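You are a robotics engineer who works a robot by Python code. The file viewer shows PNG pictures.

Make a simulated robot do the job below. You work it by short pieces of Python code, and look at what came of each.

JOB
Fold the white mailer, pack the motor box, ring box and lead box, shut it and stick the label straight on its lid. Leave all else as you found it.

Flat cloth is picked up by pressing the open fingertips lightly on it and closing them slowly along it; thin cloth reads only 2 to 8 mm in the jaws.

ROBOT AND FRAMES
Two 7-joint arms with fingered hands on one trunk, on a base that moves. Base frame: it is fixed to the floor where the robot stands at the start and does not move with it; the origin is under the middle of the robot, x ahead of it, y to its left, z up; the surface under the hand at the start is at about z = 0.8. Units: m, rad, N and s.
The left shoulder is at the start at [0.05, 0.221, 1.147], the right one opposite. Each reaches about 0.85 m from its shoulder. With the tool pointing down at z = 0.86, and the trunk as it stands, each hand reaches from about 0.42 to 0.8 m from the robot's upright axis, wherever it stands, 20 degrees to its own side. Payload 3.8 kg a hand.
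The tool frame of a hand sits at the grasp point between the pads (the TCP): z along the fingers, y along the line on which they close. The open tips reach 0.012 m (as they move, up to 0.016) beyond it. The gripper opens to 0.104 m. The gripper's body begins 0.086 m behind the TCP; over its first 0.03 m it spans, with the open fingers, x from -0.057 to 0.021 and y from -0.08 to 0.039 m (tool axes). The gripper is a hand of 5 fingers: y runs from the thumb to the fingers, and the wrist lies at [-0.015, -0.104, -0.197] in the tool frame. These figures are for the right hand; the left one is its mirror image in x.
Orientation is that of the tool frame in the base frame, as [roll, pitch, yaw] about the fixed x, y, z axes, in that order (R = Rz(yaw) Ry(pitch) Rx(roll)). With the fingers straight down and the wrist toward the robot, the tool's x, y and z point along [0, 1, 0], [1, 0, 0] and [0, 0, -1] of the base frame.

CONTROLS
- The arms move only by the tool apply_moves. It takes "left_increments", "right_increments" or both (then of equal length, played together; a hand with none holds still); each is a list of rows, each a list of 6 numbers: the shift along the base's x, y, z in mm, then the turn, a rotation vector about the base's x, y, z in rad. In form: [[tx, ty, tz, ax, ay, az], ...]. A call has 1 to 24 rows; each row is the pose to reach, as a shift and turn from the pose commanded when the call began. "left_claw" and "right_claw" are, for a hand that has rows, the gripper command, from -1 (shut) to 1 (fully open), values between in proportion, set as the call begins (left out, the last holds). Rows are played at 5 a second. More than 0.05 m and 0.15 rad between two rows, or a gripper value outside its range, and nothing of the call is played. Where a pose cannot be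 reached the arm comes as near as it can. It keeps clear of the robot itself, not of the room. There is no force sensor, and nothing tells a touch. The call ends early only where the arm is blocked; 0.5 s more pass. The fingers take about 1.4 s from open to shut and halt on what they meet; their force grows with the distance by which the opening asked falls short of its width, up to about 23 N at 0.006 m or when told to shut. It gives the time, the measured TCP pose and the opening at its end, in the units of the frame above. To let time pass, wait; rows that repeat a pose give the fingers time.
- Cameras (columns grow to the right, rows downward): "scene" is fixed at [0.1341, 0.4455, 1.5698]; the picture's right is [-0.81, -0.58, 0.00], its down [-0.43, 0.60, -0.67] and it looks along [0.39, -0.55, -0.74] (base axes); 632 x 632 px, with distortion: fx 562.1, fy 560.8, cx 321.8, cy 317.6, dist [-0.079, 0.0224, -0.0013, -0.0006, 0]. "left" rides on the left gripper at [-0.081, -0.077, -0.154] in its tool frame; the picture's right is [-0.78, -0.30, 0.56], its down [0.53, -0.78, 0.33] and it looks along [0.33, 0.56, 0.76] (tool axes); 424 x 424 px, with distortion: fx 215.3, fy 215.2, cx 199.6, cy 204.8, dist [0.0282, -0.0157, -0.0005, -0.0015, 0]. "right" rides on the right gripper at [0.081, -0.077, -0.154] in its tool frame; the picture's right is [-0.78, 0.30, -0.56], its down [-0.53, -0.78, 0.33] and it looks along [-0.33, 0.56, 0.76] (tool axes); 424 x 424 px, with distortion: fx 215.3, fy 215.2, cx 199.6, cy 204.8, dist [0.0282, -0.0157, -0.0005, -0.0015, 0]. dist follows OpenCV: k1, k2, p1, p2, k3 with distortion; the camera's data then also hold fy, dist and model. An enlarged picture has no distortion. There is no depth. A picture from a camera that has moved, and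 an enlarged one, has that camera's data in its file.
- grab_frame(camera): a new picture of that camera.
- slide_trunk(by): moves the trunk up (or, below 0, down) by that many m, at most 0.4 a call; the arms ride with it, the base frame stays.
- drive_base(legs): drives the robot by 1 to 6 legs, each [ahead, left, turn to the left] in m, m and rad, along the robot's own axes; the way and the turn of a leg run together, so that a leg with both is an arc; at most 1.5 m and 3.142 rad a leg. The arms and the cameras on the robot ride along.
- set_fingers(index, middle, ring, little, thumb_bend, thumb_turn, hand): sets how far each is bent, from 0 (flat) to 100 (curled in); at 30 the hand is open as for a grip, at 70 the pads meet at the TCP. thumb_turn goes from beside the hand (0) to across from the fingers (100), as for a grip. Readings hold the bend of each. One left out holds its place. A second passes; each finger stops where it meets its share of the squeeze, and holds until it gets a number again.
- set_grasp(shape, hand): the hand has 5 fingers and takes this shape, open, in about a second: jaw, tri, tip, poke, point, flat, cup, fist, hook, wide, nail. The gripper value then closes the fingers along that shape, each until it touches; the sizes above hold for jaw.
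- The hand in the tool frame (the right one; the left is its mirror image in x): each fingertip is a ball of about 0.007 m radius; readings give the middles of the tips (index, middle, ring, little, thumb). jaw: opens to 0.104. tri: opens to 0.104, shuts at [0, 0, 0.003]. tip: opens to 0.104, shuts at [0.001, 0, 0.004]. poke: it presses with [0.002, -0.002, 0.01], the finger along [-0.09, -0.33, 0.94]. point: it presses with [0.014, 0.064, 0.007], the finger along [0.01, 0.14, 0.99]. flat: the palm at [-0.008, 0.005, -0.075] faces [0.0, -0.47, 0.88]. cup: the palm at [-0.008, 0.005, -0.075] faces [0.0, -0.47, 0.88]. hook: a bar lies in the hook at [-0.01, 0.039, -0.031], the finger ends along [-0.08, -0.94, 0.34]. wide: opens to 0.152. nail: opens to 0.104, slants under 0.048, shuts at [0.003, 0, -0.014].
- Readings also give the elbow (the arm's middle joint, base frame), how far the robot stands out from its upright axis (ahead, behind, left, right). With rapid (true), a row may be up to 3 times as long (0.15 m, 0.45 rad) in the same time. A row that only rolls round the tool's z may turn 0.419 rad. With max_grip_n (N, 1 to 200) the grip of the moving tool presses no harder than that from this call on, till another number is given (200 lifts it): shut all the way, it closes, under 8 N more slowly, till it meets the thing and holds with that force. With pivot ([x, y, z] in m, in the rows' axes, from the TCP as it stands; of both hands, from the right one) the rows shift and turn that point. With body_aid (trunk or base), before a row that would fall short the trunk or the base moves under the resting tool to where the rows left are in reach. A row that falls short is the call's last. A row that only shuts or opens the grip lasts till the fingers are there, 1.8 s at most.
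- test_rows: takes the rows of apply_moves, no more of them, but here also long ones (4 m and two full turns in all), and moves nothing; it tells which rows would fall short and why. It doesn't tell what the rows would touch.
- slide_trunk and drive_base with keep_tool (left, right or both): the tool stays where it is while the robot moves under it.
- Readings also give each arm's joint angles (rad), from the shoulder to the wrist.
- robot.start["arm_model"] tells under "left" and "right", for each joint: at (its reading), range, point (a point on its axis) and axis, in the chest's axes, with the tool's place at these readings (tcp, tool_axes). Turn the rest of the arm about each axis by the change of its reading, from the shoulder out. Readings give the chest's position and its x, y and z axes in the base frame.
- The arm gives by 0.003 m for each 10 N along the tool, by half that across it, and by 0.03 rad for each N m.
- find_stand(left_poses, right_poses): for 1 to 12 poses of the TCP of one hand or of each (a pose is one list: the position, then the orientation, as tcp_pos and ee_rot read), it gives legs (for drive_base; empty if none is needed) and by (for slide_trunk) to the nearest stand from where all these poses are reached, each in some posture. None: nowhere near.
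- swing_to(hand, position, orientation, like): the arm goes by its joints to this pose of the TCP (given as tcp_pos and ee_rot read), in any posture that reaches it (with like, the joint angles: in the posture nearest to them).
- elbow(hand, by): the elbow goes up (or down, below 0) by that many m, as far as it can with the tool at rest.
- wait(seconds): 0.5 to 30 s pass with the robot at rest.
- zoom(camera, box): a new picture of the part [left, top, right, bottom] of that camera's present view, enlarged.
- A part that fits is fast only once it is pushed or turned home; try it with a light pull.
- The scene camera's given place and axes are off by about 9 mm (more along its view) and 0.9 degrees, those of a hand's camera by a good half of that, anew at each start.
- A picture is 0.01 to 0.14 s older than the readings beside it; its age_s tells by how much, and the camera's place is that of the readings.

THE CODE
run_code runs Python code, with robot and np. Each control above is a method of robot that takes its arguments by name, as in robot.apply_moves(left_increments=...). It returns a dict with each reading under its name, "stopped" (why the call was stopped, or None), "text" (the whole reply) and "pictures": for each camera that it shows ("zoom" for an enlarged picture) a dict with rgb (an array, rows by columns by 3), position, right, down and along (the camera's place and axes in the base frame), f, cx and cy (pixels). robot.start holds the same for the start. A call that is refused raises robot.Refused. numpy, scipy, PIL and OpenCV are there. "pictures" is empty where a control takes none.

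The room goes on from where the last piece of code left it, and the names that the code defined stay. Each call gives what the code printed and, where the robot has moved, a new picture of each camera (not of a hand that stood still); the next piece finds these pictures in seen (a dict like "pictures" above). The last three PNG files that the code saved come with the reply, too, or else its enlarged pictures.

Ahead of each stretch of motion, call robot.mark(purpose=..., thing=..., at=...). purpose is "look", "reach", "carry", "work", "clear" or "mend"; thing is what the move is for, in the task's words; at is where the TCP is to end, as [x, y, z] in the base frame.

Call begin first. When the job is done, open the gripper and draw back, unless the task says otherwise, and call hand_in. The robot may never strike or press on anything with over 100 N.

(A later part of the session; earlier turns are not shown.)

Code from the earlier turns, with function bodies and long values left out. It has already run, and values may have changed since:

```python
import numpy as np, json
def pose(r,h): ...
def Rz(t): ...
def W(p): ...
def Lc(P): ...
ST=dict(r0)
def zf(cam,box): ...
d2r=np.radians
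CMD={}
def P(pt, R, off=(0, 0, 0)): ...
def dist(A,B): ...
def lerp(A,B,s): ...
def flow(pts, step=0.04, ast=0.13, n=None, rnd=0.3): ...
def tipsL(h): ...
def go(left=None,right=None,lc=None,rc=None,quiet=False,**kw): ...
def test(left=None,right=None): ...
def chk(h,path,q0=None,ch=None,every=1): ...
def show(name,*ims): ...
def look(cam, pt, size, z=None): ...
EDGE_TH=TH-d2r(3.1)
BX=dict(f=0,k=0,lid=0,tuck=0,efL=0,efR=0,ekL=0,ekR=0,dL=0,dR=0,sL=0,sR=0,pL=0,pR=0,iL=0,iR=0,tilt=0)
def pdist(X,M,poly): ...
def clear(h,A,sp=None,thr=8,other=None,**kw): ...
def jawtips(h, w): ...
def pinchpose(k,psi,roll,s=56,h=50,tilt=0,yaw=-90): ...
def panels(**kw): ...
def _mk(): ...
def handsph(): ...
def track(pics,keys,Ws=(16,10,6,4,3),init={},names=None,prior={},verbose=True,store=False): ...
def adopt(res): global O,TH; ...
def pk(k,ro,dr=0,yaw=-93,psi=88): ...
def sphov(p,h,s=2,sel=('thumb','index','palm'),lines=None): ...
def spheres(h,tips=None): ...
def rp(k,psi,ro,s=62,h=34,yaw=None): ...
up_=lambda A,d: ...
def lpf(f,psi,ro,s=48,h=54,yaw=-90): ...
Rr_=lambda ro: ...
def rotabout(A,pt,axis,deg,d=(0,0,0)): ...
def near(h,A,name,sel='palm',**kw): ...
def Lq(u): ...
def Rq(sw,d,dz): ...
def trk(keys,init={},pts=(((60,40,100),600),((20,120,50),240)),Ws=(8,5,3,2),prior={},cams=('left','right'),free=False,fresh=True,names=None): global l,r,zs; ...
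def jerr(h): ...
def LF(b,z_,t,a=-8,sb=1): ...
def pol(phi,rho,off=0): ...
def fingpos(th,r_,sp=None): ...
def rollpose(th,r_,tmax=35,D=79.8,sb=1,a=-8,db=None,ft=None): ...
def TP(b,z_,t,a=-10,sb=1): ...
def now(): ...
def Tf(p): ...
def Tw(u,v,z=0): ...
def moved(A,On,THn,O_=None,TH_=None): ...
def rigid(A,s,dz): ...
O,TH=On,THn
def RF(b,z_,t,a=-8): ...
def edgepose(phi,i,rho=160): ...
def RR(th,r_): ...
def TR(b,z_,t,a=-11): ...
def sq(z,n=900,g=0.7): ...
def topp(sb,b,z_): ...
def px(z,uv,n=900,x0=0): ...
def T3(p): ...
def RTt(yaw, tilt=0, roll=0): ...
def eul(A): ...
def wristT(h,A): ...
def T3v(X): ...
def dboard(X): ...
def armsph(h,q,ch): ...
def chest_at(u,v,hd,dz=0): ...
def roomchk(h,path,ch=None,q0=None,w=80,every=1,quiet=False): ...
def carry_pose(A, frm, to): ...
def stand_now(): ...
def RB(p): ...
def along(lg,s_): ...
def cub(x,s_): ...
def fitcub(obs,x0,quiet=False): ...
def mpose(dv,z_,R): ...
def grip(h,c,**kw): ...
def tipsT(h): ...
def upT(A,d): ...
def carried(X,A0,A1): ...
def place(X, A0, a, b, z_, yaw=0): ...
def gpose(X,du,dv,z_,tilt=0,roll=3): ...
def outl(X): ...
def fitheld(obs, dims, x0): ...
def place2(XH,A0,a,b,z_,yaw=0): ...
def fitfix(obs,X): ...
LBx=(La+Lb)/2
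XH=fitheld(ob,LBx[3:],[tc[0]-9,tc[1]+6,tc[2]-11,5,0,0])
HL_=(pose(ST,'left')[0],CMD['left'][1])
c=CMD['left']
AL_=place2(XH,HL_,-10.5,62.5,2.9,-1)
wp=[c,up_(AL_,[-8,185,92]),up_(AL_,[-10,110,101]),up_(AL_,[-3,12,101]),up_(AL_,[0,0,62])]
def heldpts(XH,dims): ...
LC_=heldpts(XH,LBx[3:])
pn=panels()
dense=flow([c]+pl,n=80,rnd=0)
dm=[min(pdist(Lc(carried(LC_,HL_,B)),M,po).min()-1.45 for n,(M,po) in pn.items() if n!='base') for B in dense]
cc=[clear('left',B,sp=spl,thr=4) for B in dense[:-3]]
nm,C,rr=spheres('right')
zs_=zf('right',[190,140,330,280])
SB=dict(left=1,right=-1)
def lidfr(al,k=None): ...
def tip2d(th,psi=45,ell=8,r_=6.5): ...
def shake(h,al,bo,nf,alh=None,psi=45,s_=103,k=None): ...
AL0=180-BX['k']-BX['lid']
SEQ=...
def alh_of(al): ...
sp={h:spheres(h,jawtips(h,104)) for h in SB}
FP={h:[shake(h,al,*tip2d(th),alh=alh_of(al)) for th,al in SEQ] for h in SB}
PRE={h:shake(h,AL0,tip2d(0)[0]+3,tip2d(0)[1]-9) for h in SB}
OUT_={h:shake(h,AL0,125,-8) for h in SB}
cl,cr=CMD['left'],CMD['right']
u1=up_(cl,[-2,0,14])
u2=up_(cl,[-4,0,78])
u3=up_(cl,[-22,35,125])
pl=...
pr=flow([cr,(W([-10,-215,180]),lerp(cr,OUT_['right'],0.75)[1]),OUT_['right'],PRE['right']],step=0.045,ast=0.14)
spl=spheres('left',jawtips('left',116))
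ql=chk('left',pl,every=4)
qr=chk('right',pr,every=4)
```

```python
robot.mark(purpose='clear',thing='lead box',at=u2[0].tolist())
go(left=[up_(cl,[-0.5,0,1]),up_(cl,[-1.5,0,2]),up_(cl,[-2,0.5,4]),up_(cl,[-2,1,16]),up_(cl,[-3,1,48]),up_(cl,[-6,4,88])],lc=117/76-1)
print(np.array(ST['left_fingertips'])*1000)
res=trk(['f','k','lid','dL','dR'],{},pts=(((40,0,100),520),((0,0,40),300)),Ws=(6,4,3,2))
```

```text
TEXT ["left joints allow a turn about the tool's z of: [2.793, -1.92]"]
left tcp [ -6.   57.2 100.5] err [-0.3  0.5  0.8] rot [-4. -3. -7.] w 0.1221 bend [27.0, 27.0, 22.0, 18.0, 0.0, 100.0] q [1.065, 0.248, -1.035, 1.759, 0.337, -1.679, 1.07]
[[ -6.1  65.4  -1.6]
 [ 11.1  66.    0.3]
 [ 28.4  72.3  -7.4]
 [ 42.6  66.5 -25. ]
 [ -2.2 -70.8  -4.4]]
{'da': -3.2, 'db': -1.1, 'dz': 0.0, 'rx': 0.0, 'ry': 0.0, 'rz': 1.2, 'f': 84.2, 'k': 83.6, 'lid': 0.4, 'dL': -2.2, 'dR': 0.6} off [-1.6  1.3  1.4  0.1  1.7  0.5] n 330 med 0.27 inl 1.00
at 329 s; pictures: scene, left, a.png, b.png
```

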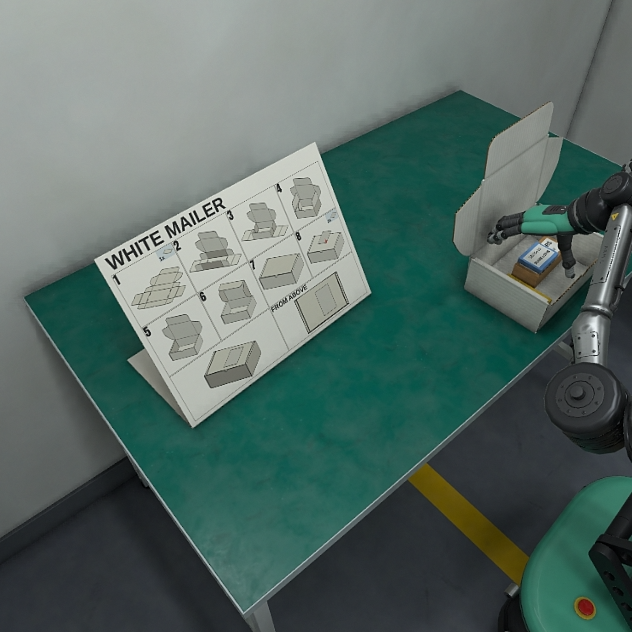

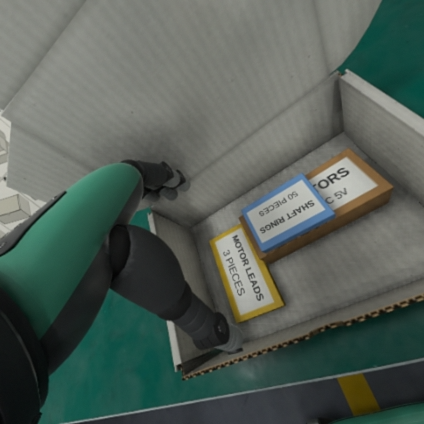

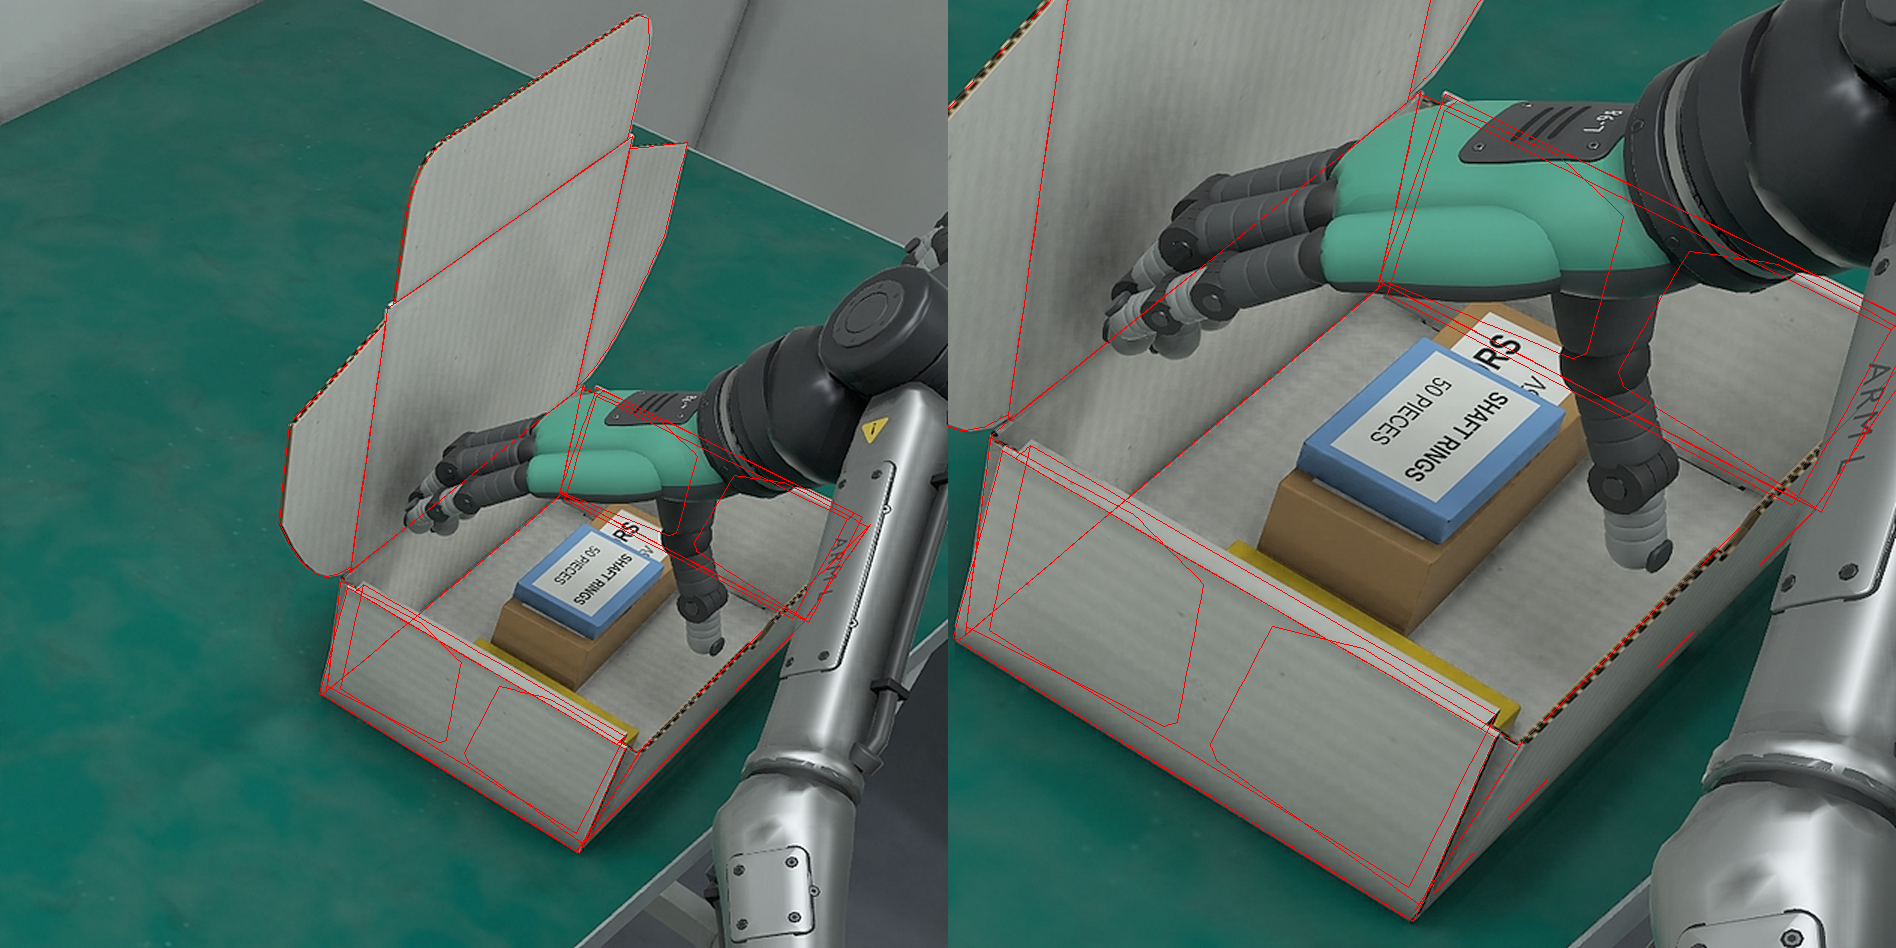

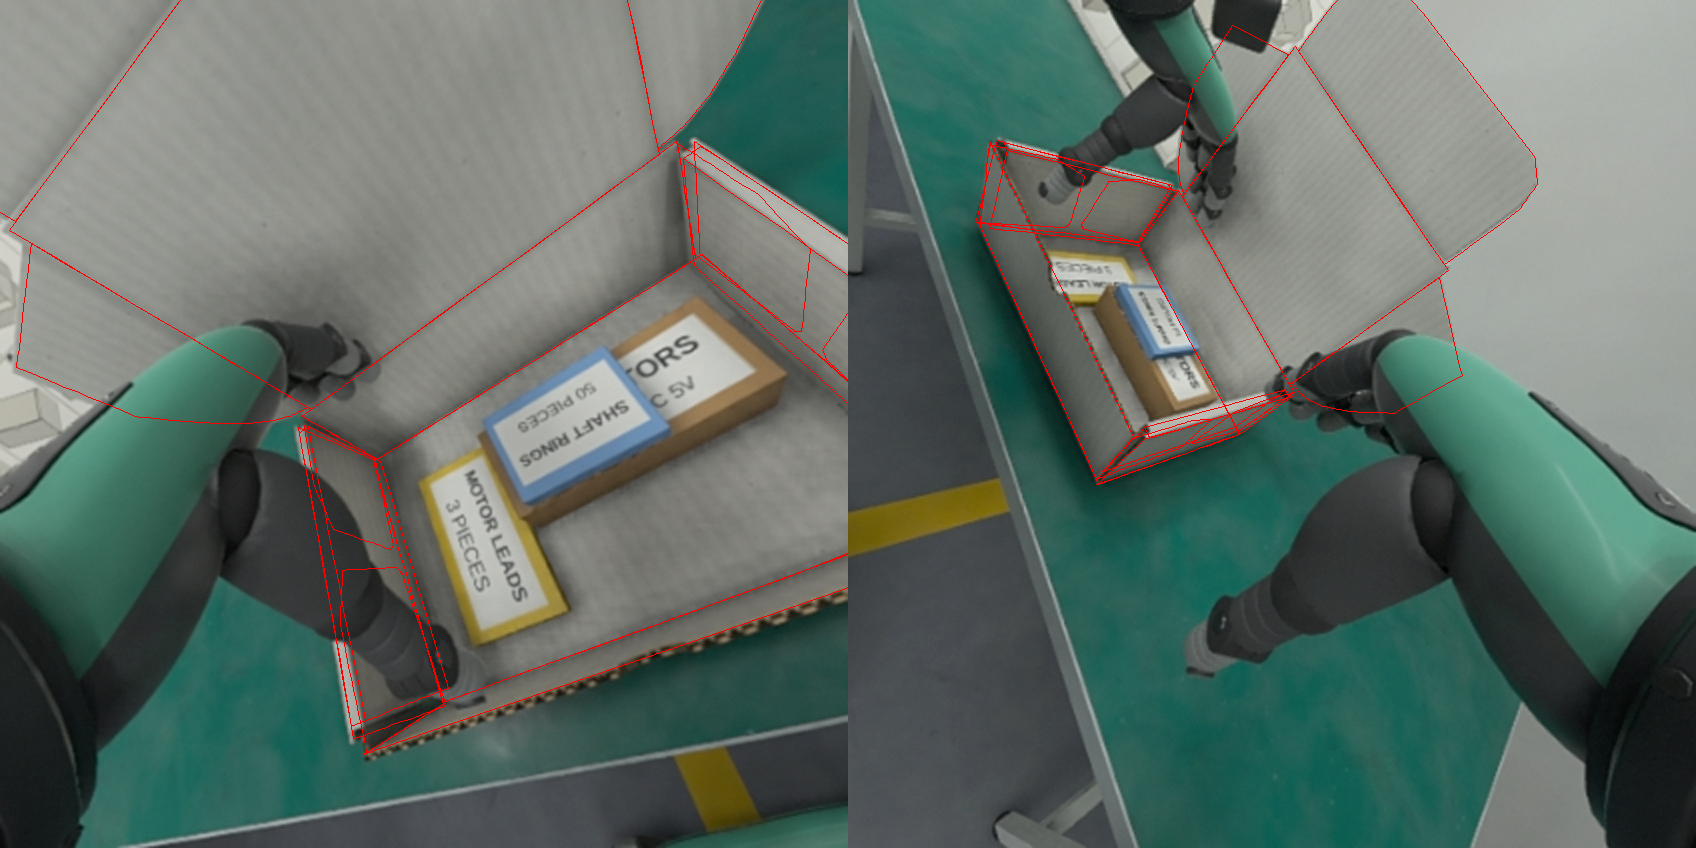

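```python
adopt(res);AL0=180-BX['k']-BX['lid']
def psi_of(th): return 45+17*np.clip((th-40)/58,0,1)
def tip2d(th,ell=8,r_=6.8,psi0=45):
    t=d2r(th);psi=psi_of(th);p=d2r(psi);e=np.array([np.cos(t),np.sin(t)]);m=np.array([np.sin(t),-np.cos(t)])
    if th<=90-psi: return 68.3*e+1.45*m+r_*np.array([np.cos(p),-np.sin(p)])+ell*np.array([-np.sin(p),-np.cos(p)])
    return (68.3-ell-r_*d2r(th-90+psi)*0.8)*e+(1.45+r_)*m
def alh_of(al): return al if al>90 else 90-(90-al)*0.12
def fpose(h,th,al,db=0,dn=0,s_=108): t=tip2d(th);return shake(h,al,t[0]+db,t[1]+dn,alh=alh_of(al),psi=psi_of(th),s_=s_)
SEQ=[(0,AL0),(8,AL0-1),(18,AL0-2.5),(30,AL0-4),(43,AL0-5),(56,AL0-6),(69,AL0-7),(81,AL0-8),(92,AL0-9),(99,AL0-11),(100,78),(100,70),(99,62),(98,55),(97,50)]
FP={h:[fpose(h,th,al) for th,al in SEQ] for h in SB}
for i,(th,al) in list(enumerate(SEQ))[-4:]:
    print(th,round(al),Lc(FP['right'][i][0]).round(0),clear('right',FP['right'][i],sp=sp['right'],thr=10,other=(FP['left'][i],sp['left']),dL=th,dR=th,lid=180-BX['k']-al))
PRE={h:fpose(h,0,AL0,5,-13) for h in SB}
OUT_={h:fpose(h,0,AL0,50,-10) for h in SB}
cl,cr=CMD['left'],CMD['right']
pl=flow([cl,(W([-22,105,145]),lerp(cl,OUT_['left'],0.2)[1]),(W([15,185,183]),lerp(cl,OUT_['left'],0.72)[1]),OUT_['left'],PRE['left']],step=0.04,ast=0.14)
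pr=flow([cr,(W([-10,-210,183]),lerp(cr,OUT_['right'],0.75)[1]),OUT_['right'],PRE['right']],n=len(pl),step=0.04,ast=0.14)
print(len(pl),len(pr))
for i,A in enumerate(pl): print(i,Lc(A[0]).round(0),clear('left',A,sp=sp['left'] if i>1 else spheres('left'),thr=15,other=(pr[i],sp['right'])),clear('right',pr[i],sp=sp['right'],thr=15))
ql=chk('left',pl,every=8);chk('left',FP['left'],q0=ql,every=4);qr=chk('right',pr,every=8);chk('right',FP['right'],q0=qr,every=4)
test(left=pl[::2]+FP['left'],right=pr[::2]+FP['right'])
```

```text
O [ 0.273 -0.442  0.799] TH -8.51 edge a -123.4
100 70 [-54. -85. 161.] ['dR:middleT -1']
99 62 [-65. -86. 147.] ['dR:indexT -1']
98 55 [-73. -87. 134.] ['dR:indexT -1', 'sR:littleT 9', 'pR:littleT 8']
97 50 [-77. -87. 124.] ['efR:littleT 5', 'dR:indexT -1', 'sR:littleT 2', 'pR:littleT 2', 'iR:littleT 9']
13 13
0 [-10.  78. 119.] [] []
1 [-18.  98. 138.] [] []
2 [-16. 114. 149.] [] []
3 [-12. 126. 155.] [] []
4 [ -6. 139. 161.] [] []
5 [ -0. 152. 167.] [] []
6 [  6. 164. 173.] [] []
7 [ 12. 175. 178.] [] []
8 [ 23. 183. 183.] [] []
9 [ 41. 187. 186.] [] []
10 [ 60. 188. 188.] [] []
11 [ 75. 183. 190.] [] []
12 [ 80. 144. 190.] ['dL:index2 6'] ['dR:index2 7']
0 [ 1.    0.34 -0.96  1.91  0.33 -1.66  1.15] e0.0 elb [-257.  381.  175.] wr [-129.  107.  306.]
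8 [ 0.33  0.57 -0.39  2.23  0.1  -0.94  1.8 ] e0.0 elb [-408.  454.  105.] wr [-174.  270.  244.]
12 [ 0.3   0.13 -0.37  1.98 -0.3  -0.67  2.03] e0.0 elb [-408.  335.   65.] wr [-134.  210.  197.]
0 [ 0.27  0.12 -0.38  2.02 -0.32 -0.69  2.03] e0.0 elb [-418.  332.   62.] wr [-147.  205.  198.]
4 [ 0.06  0.09 -0.41  2.16 -0.5  -0.57  2.06] e0.0 elb [-479.  320.   54.] wr [-203.  191.  178.]
8 [ 0.09  0.33 -0.48  2.2  -0.25 -0.46  2.07] e0.0 elb [-470.  389.   66.] wr [-214.  210.  169.]
12 [-0.11  0.29 -0.45  2.19 -0.37 -0.24  2.05] e0.0 elb [-527.  378.   66.] wr [-249.  211.  121.]
14 [-0.2   0.23 -0.42  2.14 -0.43 -0.1   2.02] e0.0 elb [-553.  362.   67.] wr [-261.  212.   93.]
0 [ 0.08  0.84  0.36  2.2   1.37 -1.32 -0.19] e0.0 elb [-469. -360.  159.] wr [-194. -301.  330.]
8 [ 0.05  0.32  0.45  2.1   1.17 -0.92  0.53] e0.0 elb [-483. -239.   72.] wr [-200. -320.  219.]
12 [ 0.27 -0.11  0.28  1.99  0.57 -0.77  0.96] e0.0 elb [-418. -112.   62.] wr [-134. -210.  197.]
0 [ 0.23 -0.13  0.27  2.05  0.56 -0.78  0.97] e0.0 elb [-429. -107.   60.] wr [-147. -205.  199.]
4 [ 0.   -0.13  0.23  2.21  0.7  -0.66  0.88] e0.0 elb [-496. -104.   56.] wr [-203. -191.  179.]
8 [-0.08  0.06  0.22  2.21  1.1  -0.69  0.71] e0.0 elb [-520. -159.   57.] wr [-214. -210.  169.]
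12 [-0.25  0.03  0.23  2.2   1.42 -0.64  0.34] e0.0 elb [-568. -151.   66.] wr [-249. -211.  121.]
14 [-0.29 -0.02  0.25  2.16  1.57 -0.66  0.13] e0.0 elb [-580. -136.   70.] wr [-261. -212.   93.]
every row is in reach
left fingertips at the last pose, as now bent (base frame): [[0.27, -0.321, 0.935], [0.272, -0.322, 0.917], [0.276, -0.314, 0.901], [0.267, -0.299, 0.885], [0.141, -0.365, 0.92]]
right fingertips at the last pose, as now bent (base frame): [[0.231, -0.549, 0.933], [0.233, -0.549, 0.916], [0.233, -0.553, 0.9], [0.22, -0.566, 0.883], [0.137, -0.478, 0.918]]
at 329 s; pictures: scene
```

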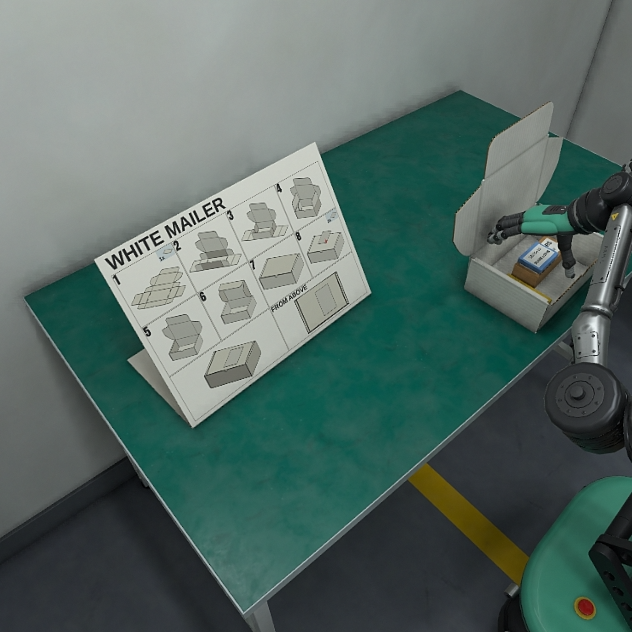

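```python
pl=pl[:-1]+[lerp(pl[-2],pl[-1],0.6),pl[-1]];pr=pr[:-1]+[lerp(pr[-2],pr[-1],0.6),pr[-1]]
robot.mark(purpose='reach',thing='white mailer: dust flaps',at=PRE['right'][0].tolist())
go(left=pl,right=pr,lc=104/76-1,rc=1,max_grip_n=200)
print(np.array(ST['left_fingertips'])*1000);print(tipsL('left').round(1));print(tipsL('right').round(1))
res=trk(['f','k','lid','dL','dR'],{},pts=(((40,0,130),560),((90,150,170),220)),Ws=(6,4,3,2))
```

```text
Traceback (most recent call last):
  File "code185", line 3, in <module>
    go(left=pl,right=pr,lc=104/76-1,rc=1,max_grip_n=200)
    ~~^^^^^^^^^^^^^^^^^^^^^^^^^^^^^^^^^^^^^^^^^^^^^^^^^^
  File "code15", line 56, in go
    r=upd(robot.apply_moves(**a))
          ~~~~~~~~~~~~~~~~~^^^^^
Refused: row 1 steps farther than a row can; nothing moved
at 329 s; pictures: scene
```

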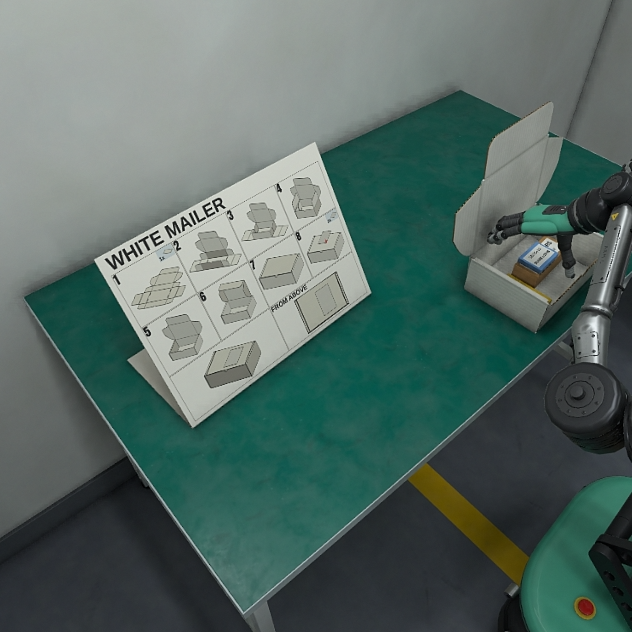

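```python
print([(round(dist(a,b)[0]*1000),round(dist(a,b)[1],3)) for a,b in zip([cl]+pl,pl)]);print([(round(dist(a,b)[0]*1000),round(dist(a,b)[1],3)) for a,b in zip([cr]+pr,pr)])
pl=flow([cl,(W([-22,105,145]),lerp(cl,OUT_['left'],0.2)[1]),(W([15,185,183]),lerp(cl,OUT_['left'],0.72)[1]),OUT_['left'],PRE['left']],n=15,step=0.04,ast=0.14)
pr=flow([cr,(W([-10,-210,183]),lerp(cr,OUT_['right'],0.75)[1]),OUT_['right'],PRE['right']],n=15,step=0.04,ast=0.14)
pl=pl[:-1]+[lerp(pl[-2],pl[-1],0.6),pl[-1]];pr=pr[:-1]+[lerp(pr[-2],pr[-1],0.6),pr[-1]]
def okrows(h,p): return all(dist(a,b)[0]<0.0495 and dist(a,b)[1]<0.148 for a,b in zip([CMD[h]]+p,p))
print(okrows('left',pl),okrows('right',pr))
if okrows('left',pl) and okrows('right',pr):
    go(left=pl,right=pr,lc=104/76-1,rc=1,max_grip_n=200)
    print(np.array(ST['left_fingertips'])*1000);print(tipsL('left').round(1));print(tipsL('right').round(1))
    res=trk(['f','k','lid','dL','dR'],{},pts=(((40,0,130),560),((90,150,170),220)),Ws=(6,4,3,2))
```

```text
[(29, 0.14), (29, 0.14), (20, 0.14), (14, 0.14), (15, 0.14), (15, 0.14), (15, 0.14), (13, 0.14), (15, 0.14), (18, 0.14), (19, 0.14), (16, 0.128), (24, 0.0), (16, 0.0)]
[(11, 0.163), (11, 0.163), (11, 0.163), (11, 0.163), (11, 0.163), (11, 0.163), (11, 0.163), (10, 0.163), (10, 0.163), (29, 0.163), (30, 0.163), (24, 0.163), (27, 0.002), (18, 0.001)]
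True True
TEXT ["left joints allow a turn about the tool's z of: [5.585, -2.443]", "right joints allow a turn about the tool's z of: [2.269, -5.76]"]
left tcp [ 78.5 143.6 191. ] err [-1.2 -0.2  1.1] rot [ 3.  5. -3.] w 0.0979 bend [30.0, 30.0, 30.0, 30.0, 35.0, 97.0] q [0.339, 0.218, -0.419, 1.988, -0.314, -0.712, 2.133]
right tcp [  77.7 -141.8  188.6] err [-2.   2.  -1.3] rot [-5.  4. -2.] w 0.1042 bend [30.0, 30.0, 30.0, 30.0, 30.0, 97.0] q [0.213, 0.147, 0.133, 2.004, 0.497, -0.658, 1.283]
[[ -6.5  59.4   3.1]
 [ 10.9  58.8   3.9]
 [ 26.2  60.5  -0.3]
 [ 42.7  57.  -18.8]
 [  0.  -59.2   0.8]]
[[123.3 183.2 192.8]
 [121.5 182.3 175.4]
 [118.1 186.5 160.4]
 [100.8 197.3 145.8]
 [ 37.3 101.3 195.4]]
[[ 120.9 -181.1  189.8]
 [ 119.9 -180.7  173.4]
 [ 117.2 -184.3  157.6]
 [  99.3 -195.2  142.9]
 [  36.9  -98.2  193.2]]
{'da': 0.1, 'db': 0.3, 'dz': 0.0, 'rx': -0.0, 'ry': -0.0, 'rz': 0.1, 'f': 84.4, 'k': 83.8, 'lid': 0.1, 'dL': -2.3, 'dR': 0.5} off [-1.2  0.   1.6 -1.2  0.8  1.9] n 216 med 0.24 inl 1.00
at 334 s; pictures: scene, right, left, a.png, b.png
```

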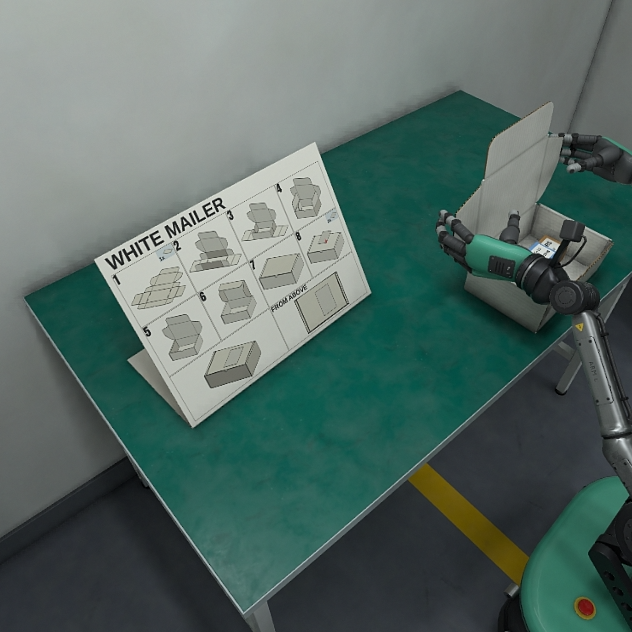

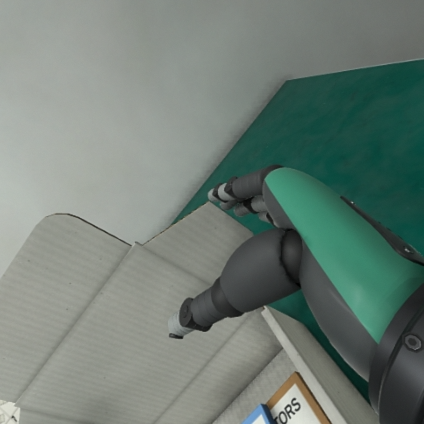

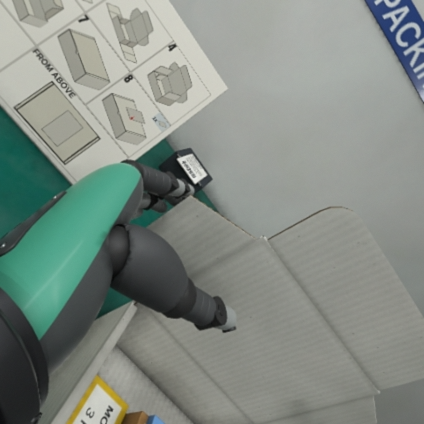

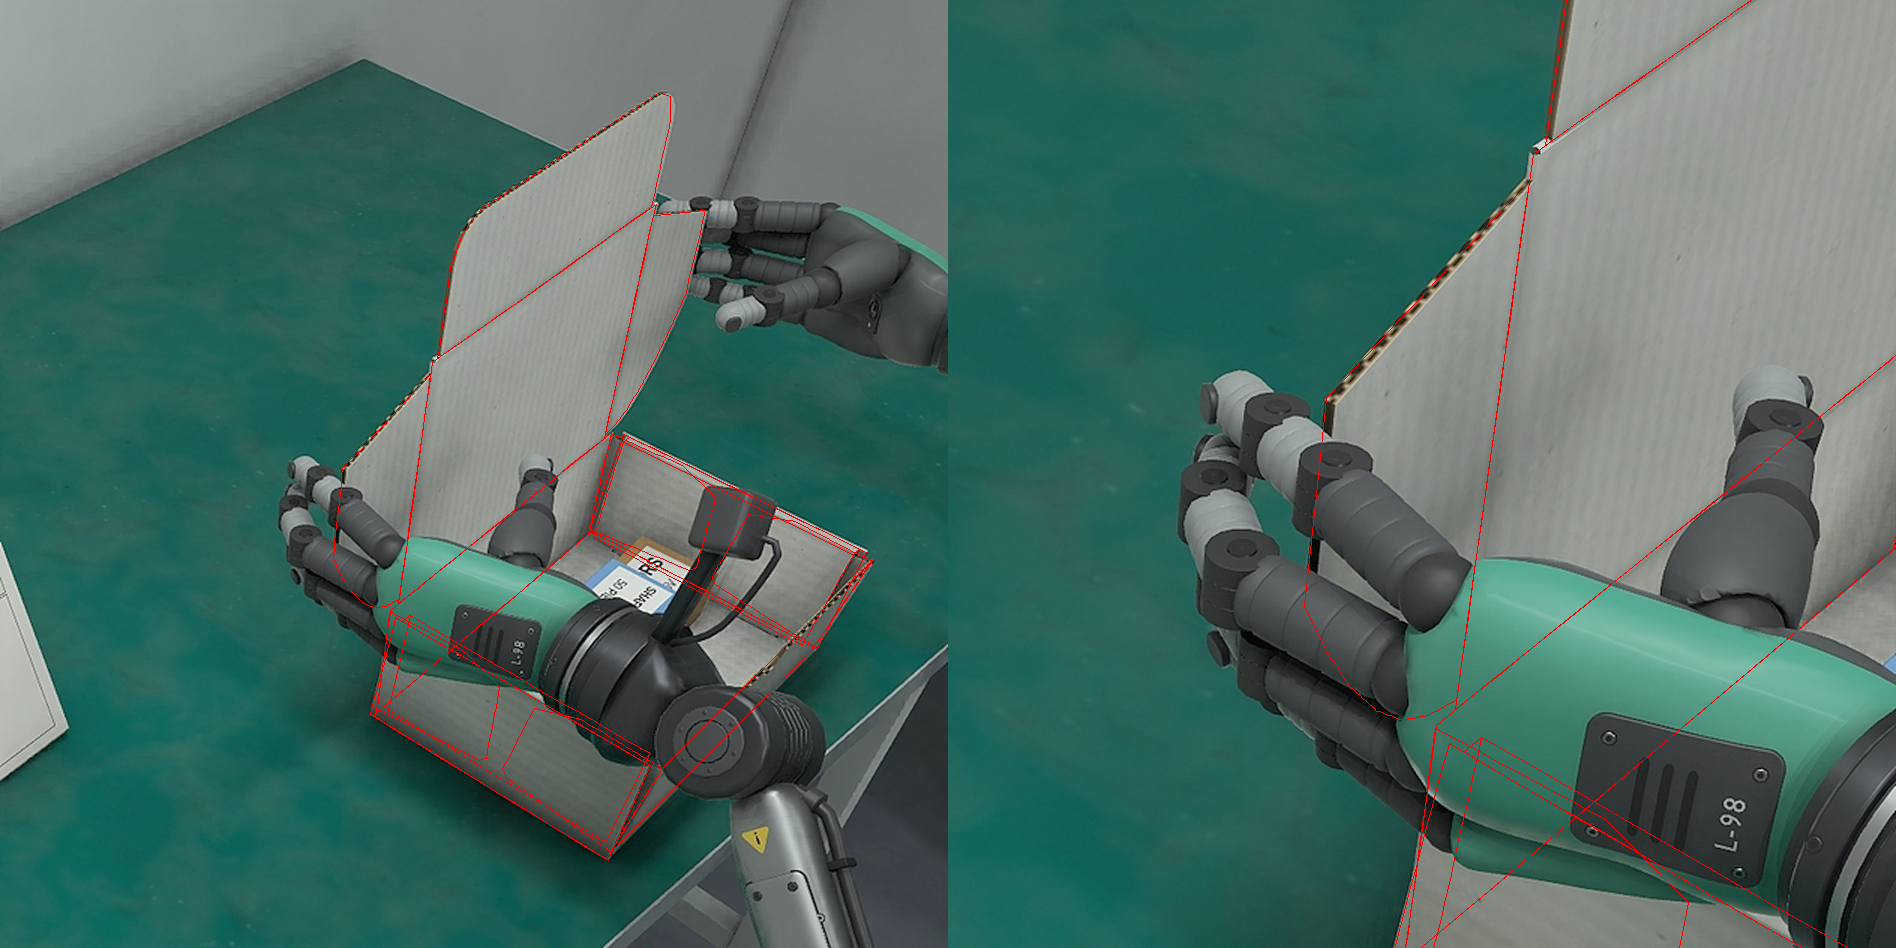

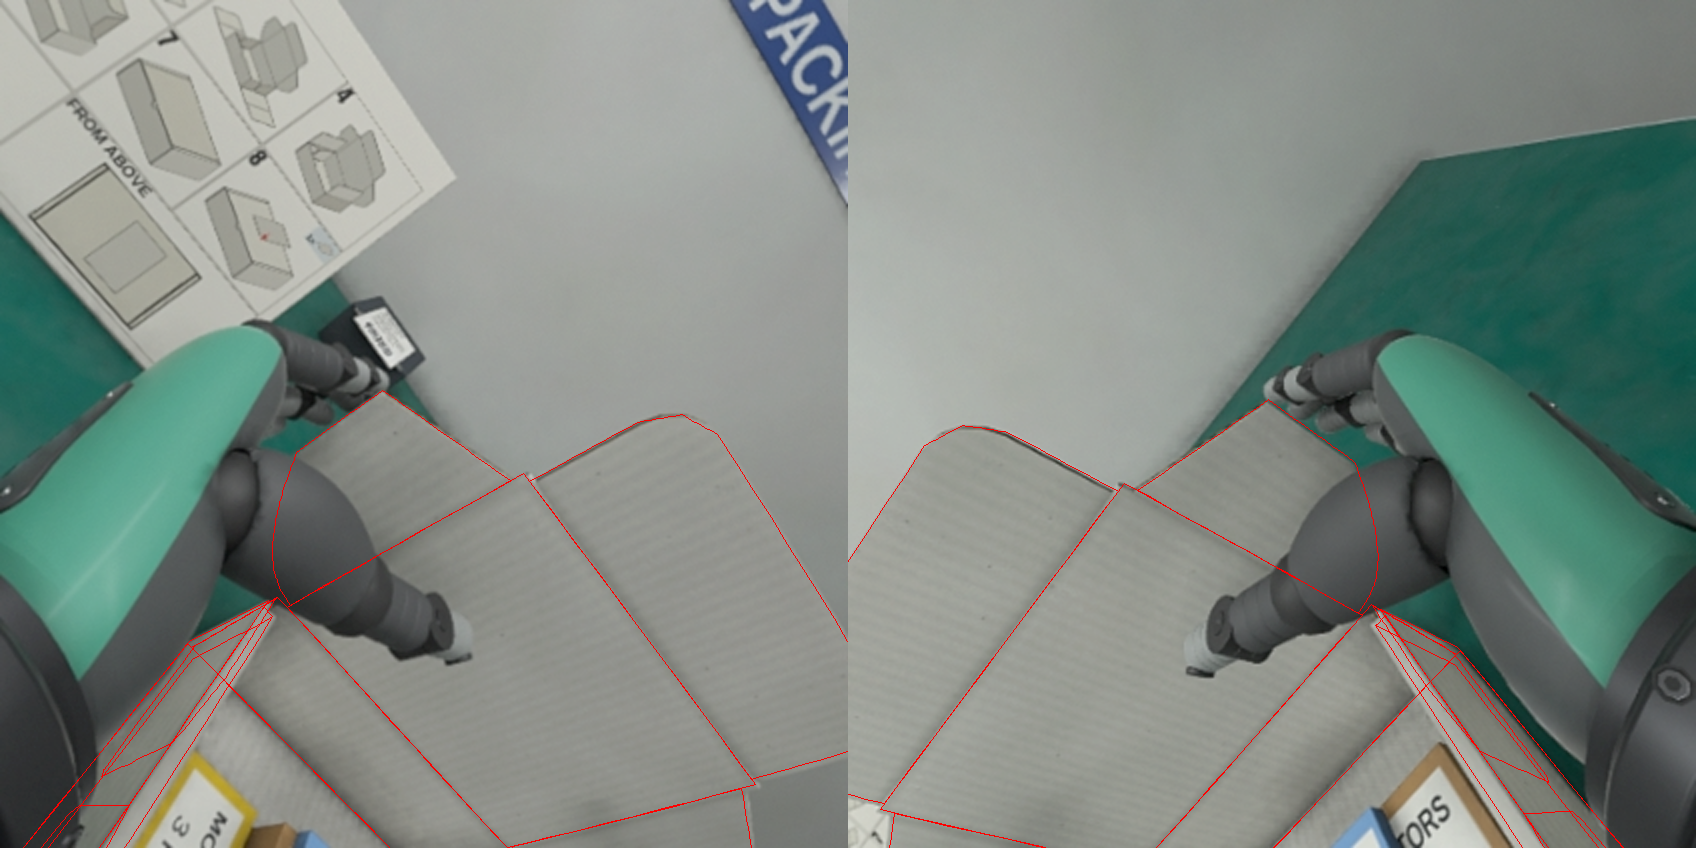

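```python
ZD1=zf('left',[152,135,222,205]);ZF1=zf('left',[8,72,108,172])
show('c',sq(ZD1),sq(ZF1))
robot.mark(purpose='work',thing='white mailer: fold dust flaps in and lower the lid',at=FP['right'][-1][0].tolist())
print(okrows('left',FP['left']),okrows('right',FP['right']))
go(left=FP['left'][:5],right=FP['right'][:5])
res=trk(['f','k','lid','dL','dR'],dict(dL=43,dR=43,lid=5),pts=(((40,0,130),560),((70,130,170),220)),Ws=(16,10,6,3,2))
```

```text
True True
TEXT ["left joints allow a turn about the tool's z of: [0.524, -1.745]", "right joints allow a turn about the tool's z of: [2.269, -5.76]"]
left tcp [  7.7 123.2 191.3] err [-1.7  1.2  1.5] rot [ 3. -4.  5.] w 0.096 bend [33.0, 30.0, 30.0, 30.0, 35.0, 97.0] q [0.119, 0.216, -0.482, 2.166, -0.592, -0.642, 2.262]
right tcp [   7.5 -124.   190.2] err [-1.9 -2.   0.4] rot [ -3.   2. -16.] w 0.0984 bend [32.0, 30.0, 30.0, 30.0, 29.0, 97.0] q [-0.061, 0.209, 0.094, 2.224, 0.433, -0.482, 1.407]
{'da': -16.1, 'db': 3.1, 'dz': 0.0, 'rx': -0.0, 'ry': -0.0, 'rz': 3.3, 'f': 73.0, 'k': 97.6, 'lid': -13.7, 'dL': 39.9, 'dR': 35.9} off [-2.3  1.1  1.2 -1.3  1.4  0.8] n 182 med 0.26 inl 1.00
at 339 s; pictures: scene, right, left, c.png, a.png, b.png
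```

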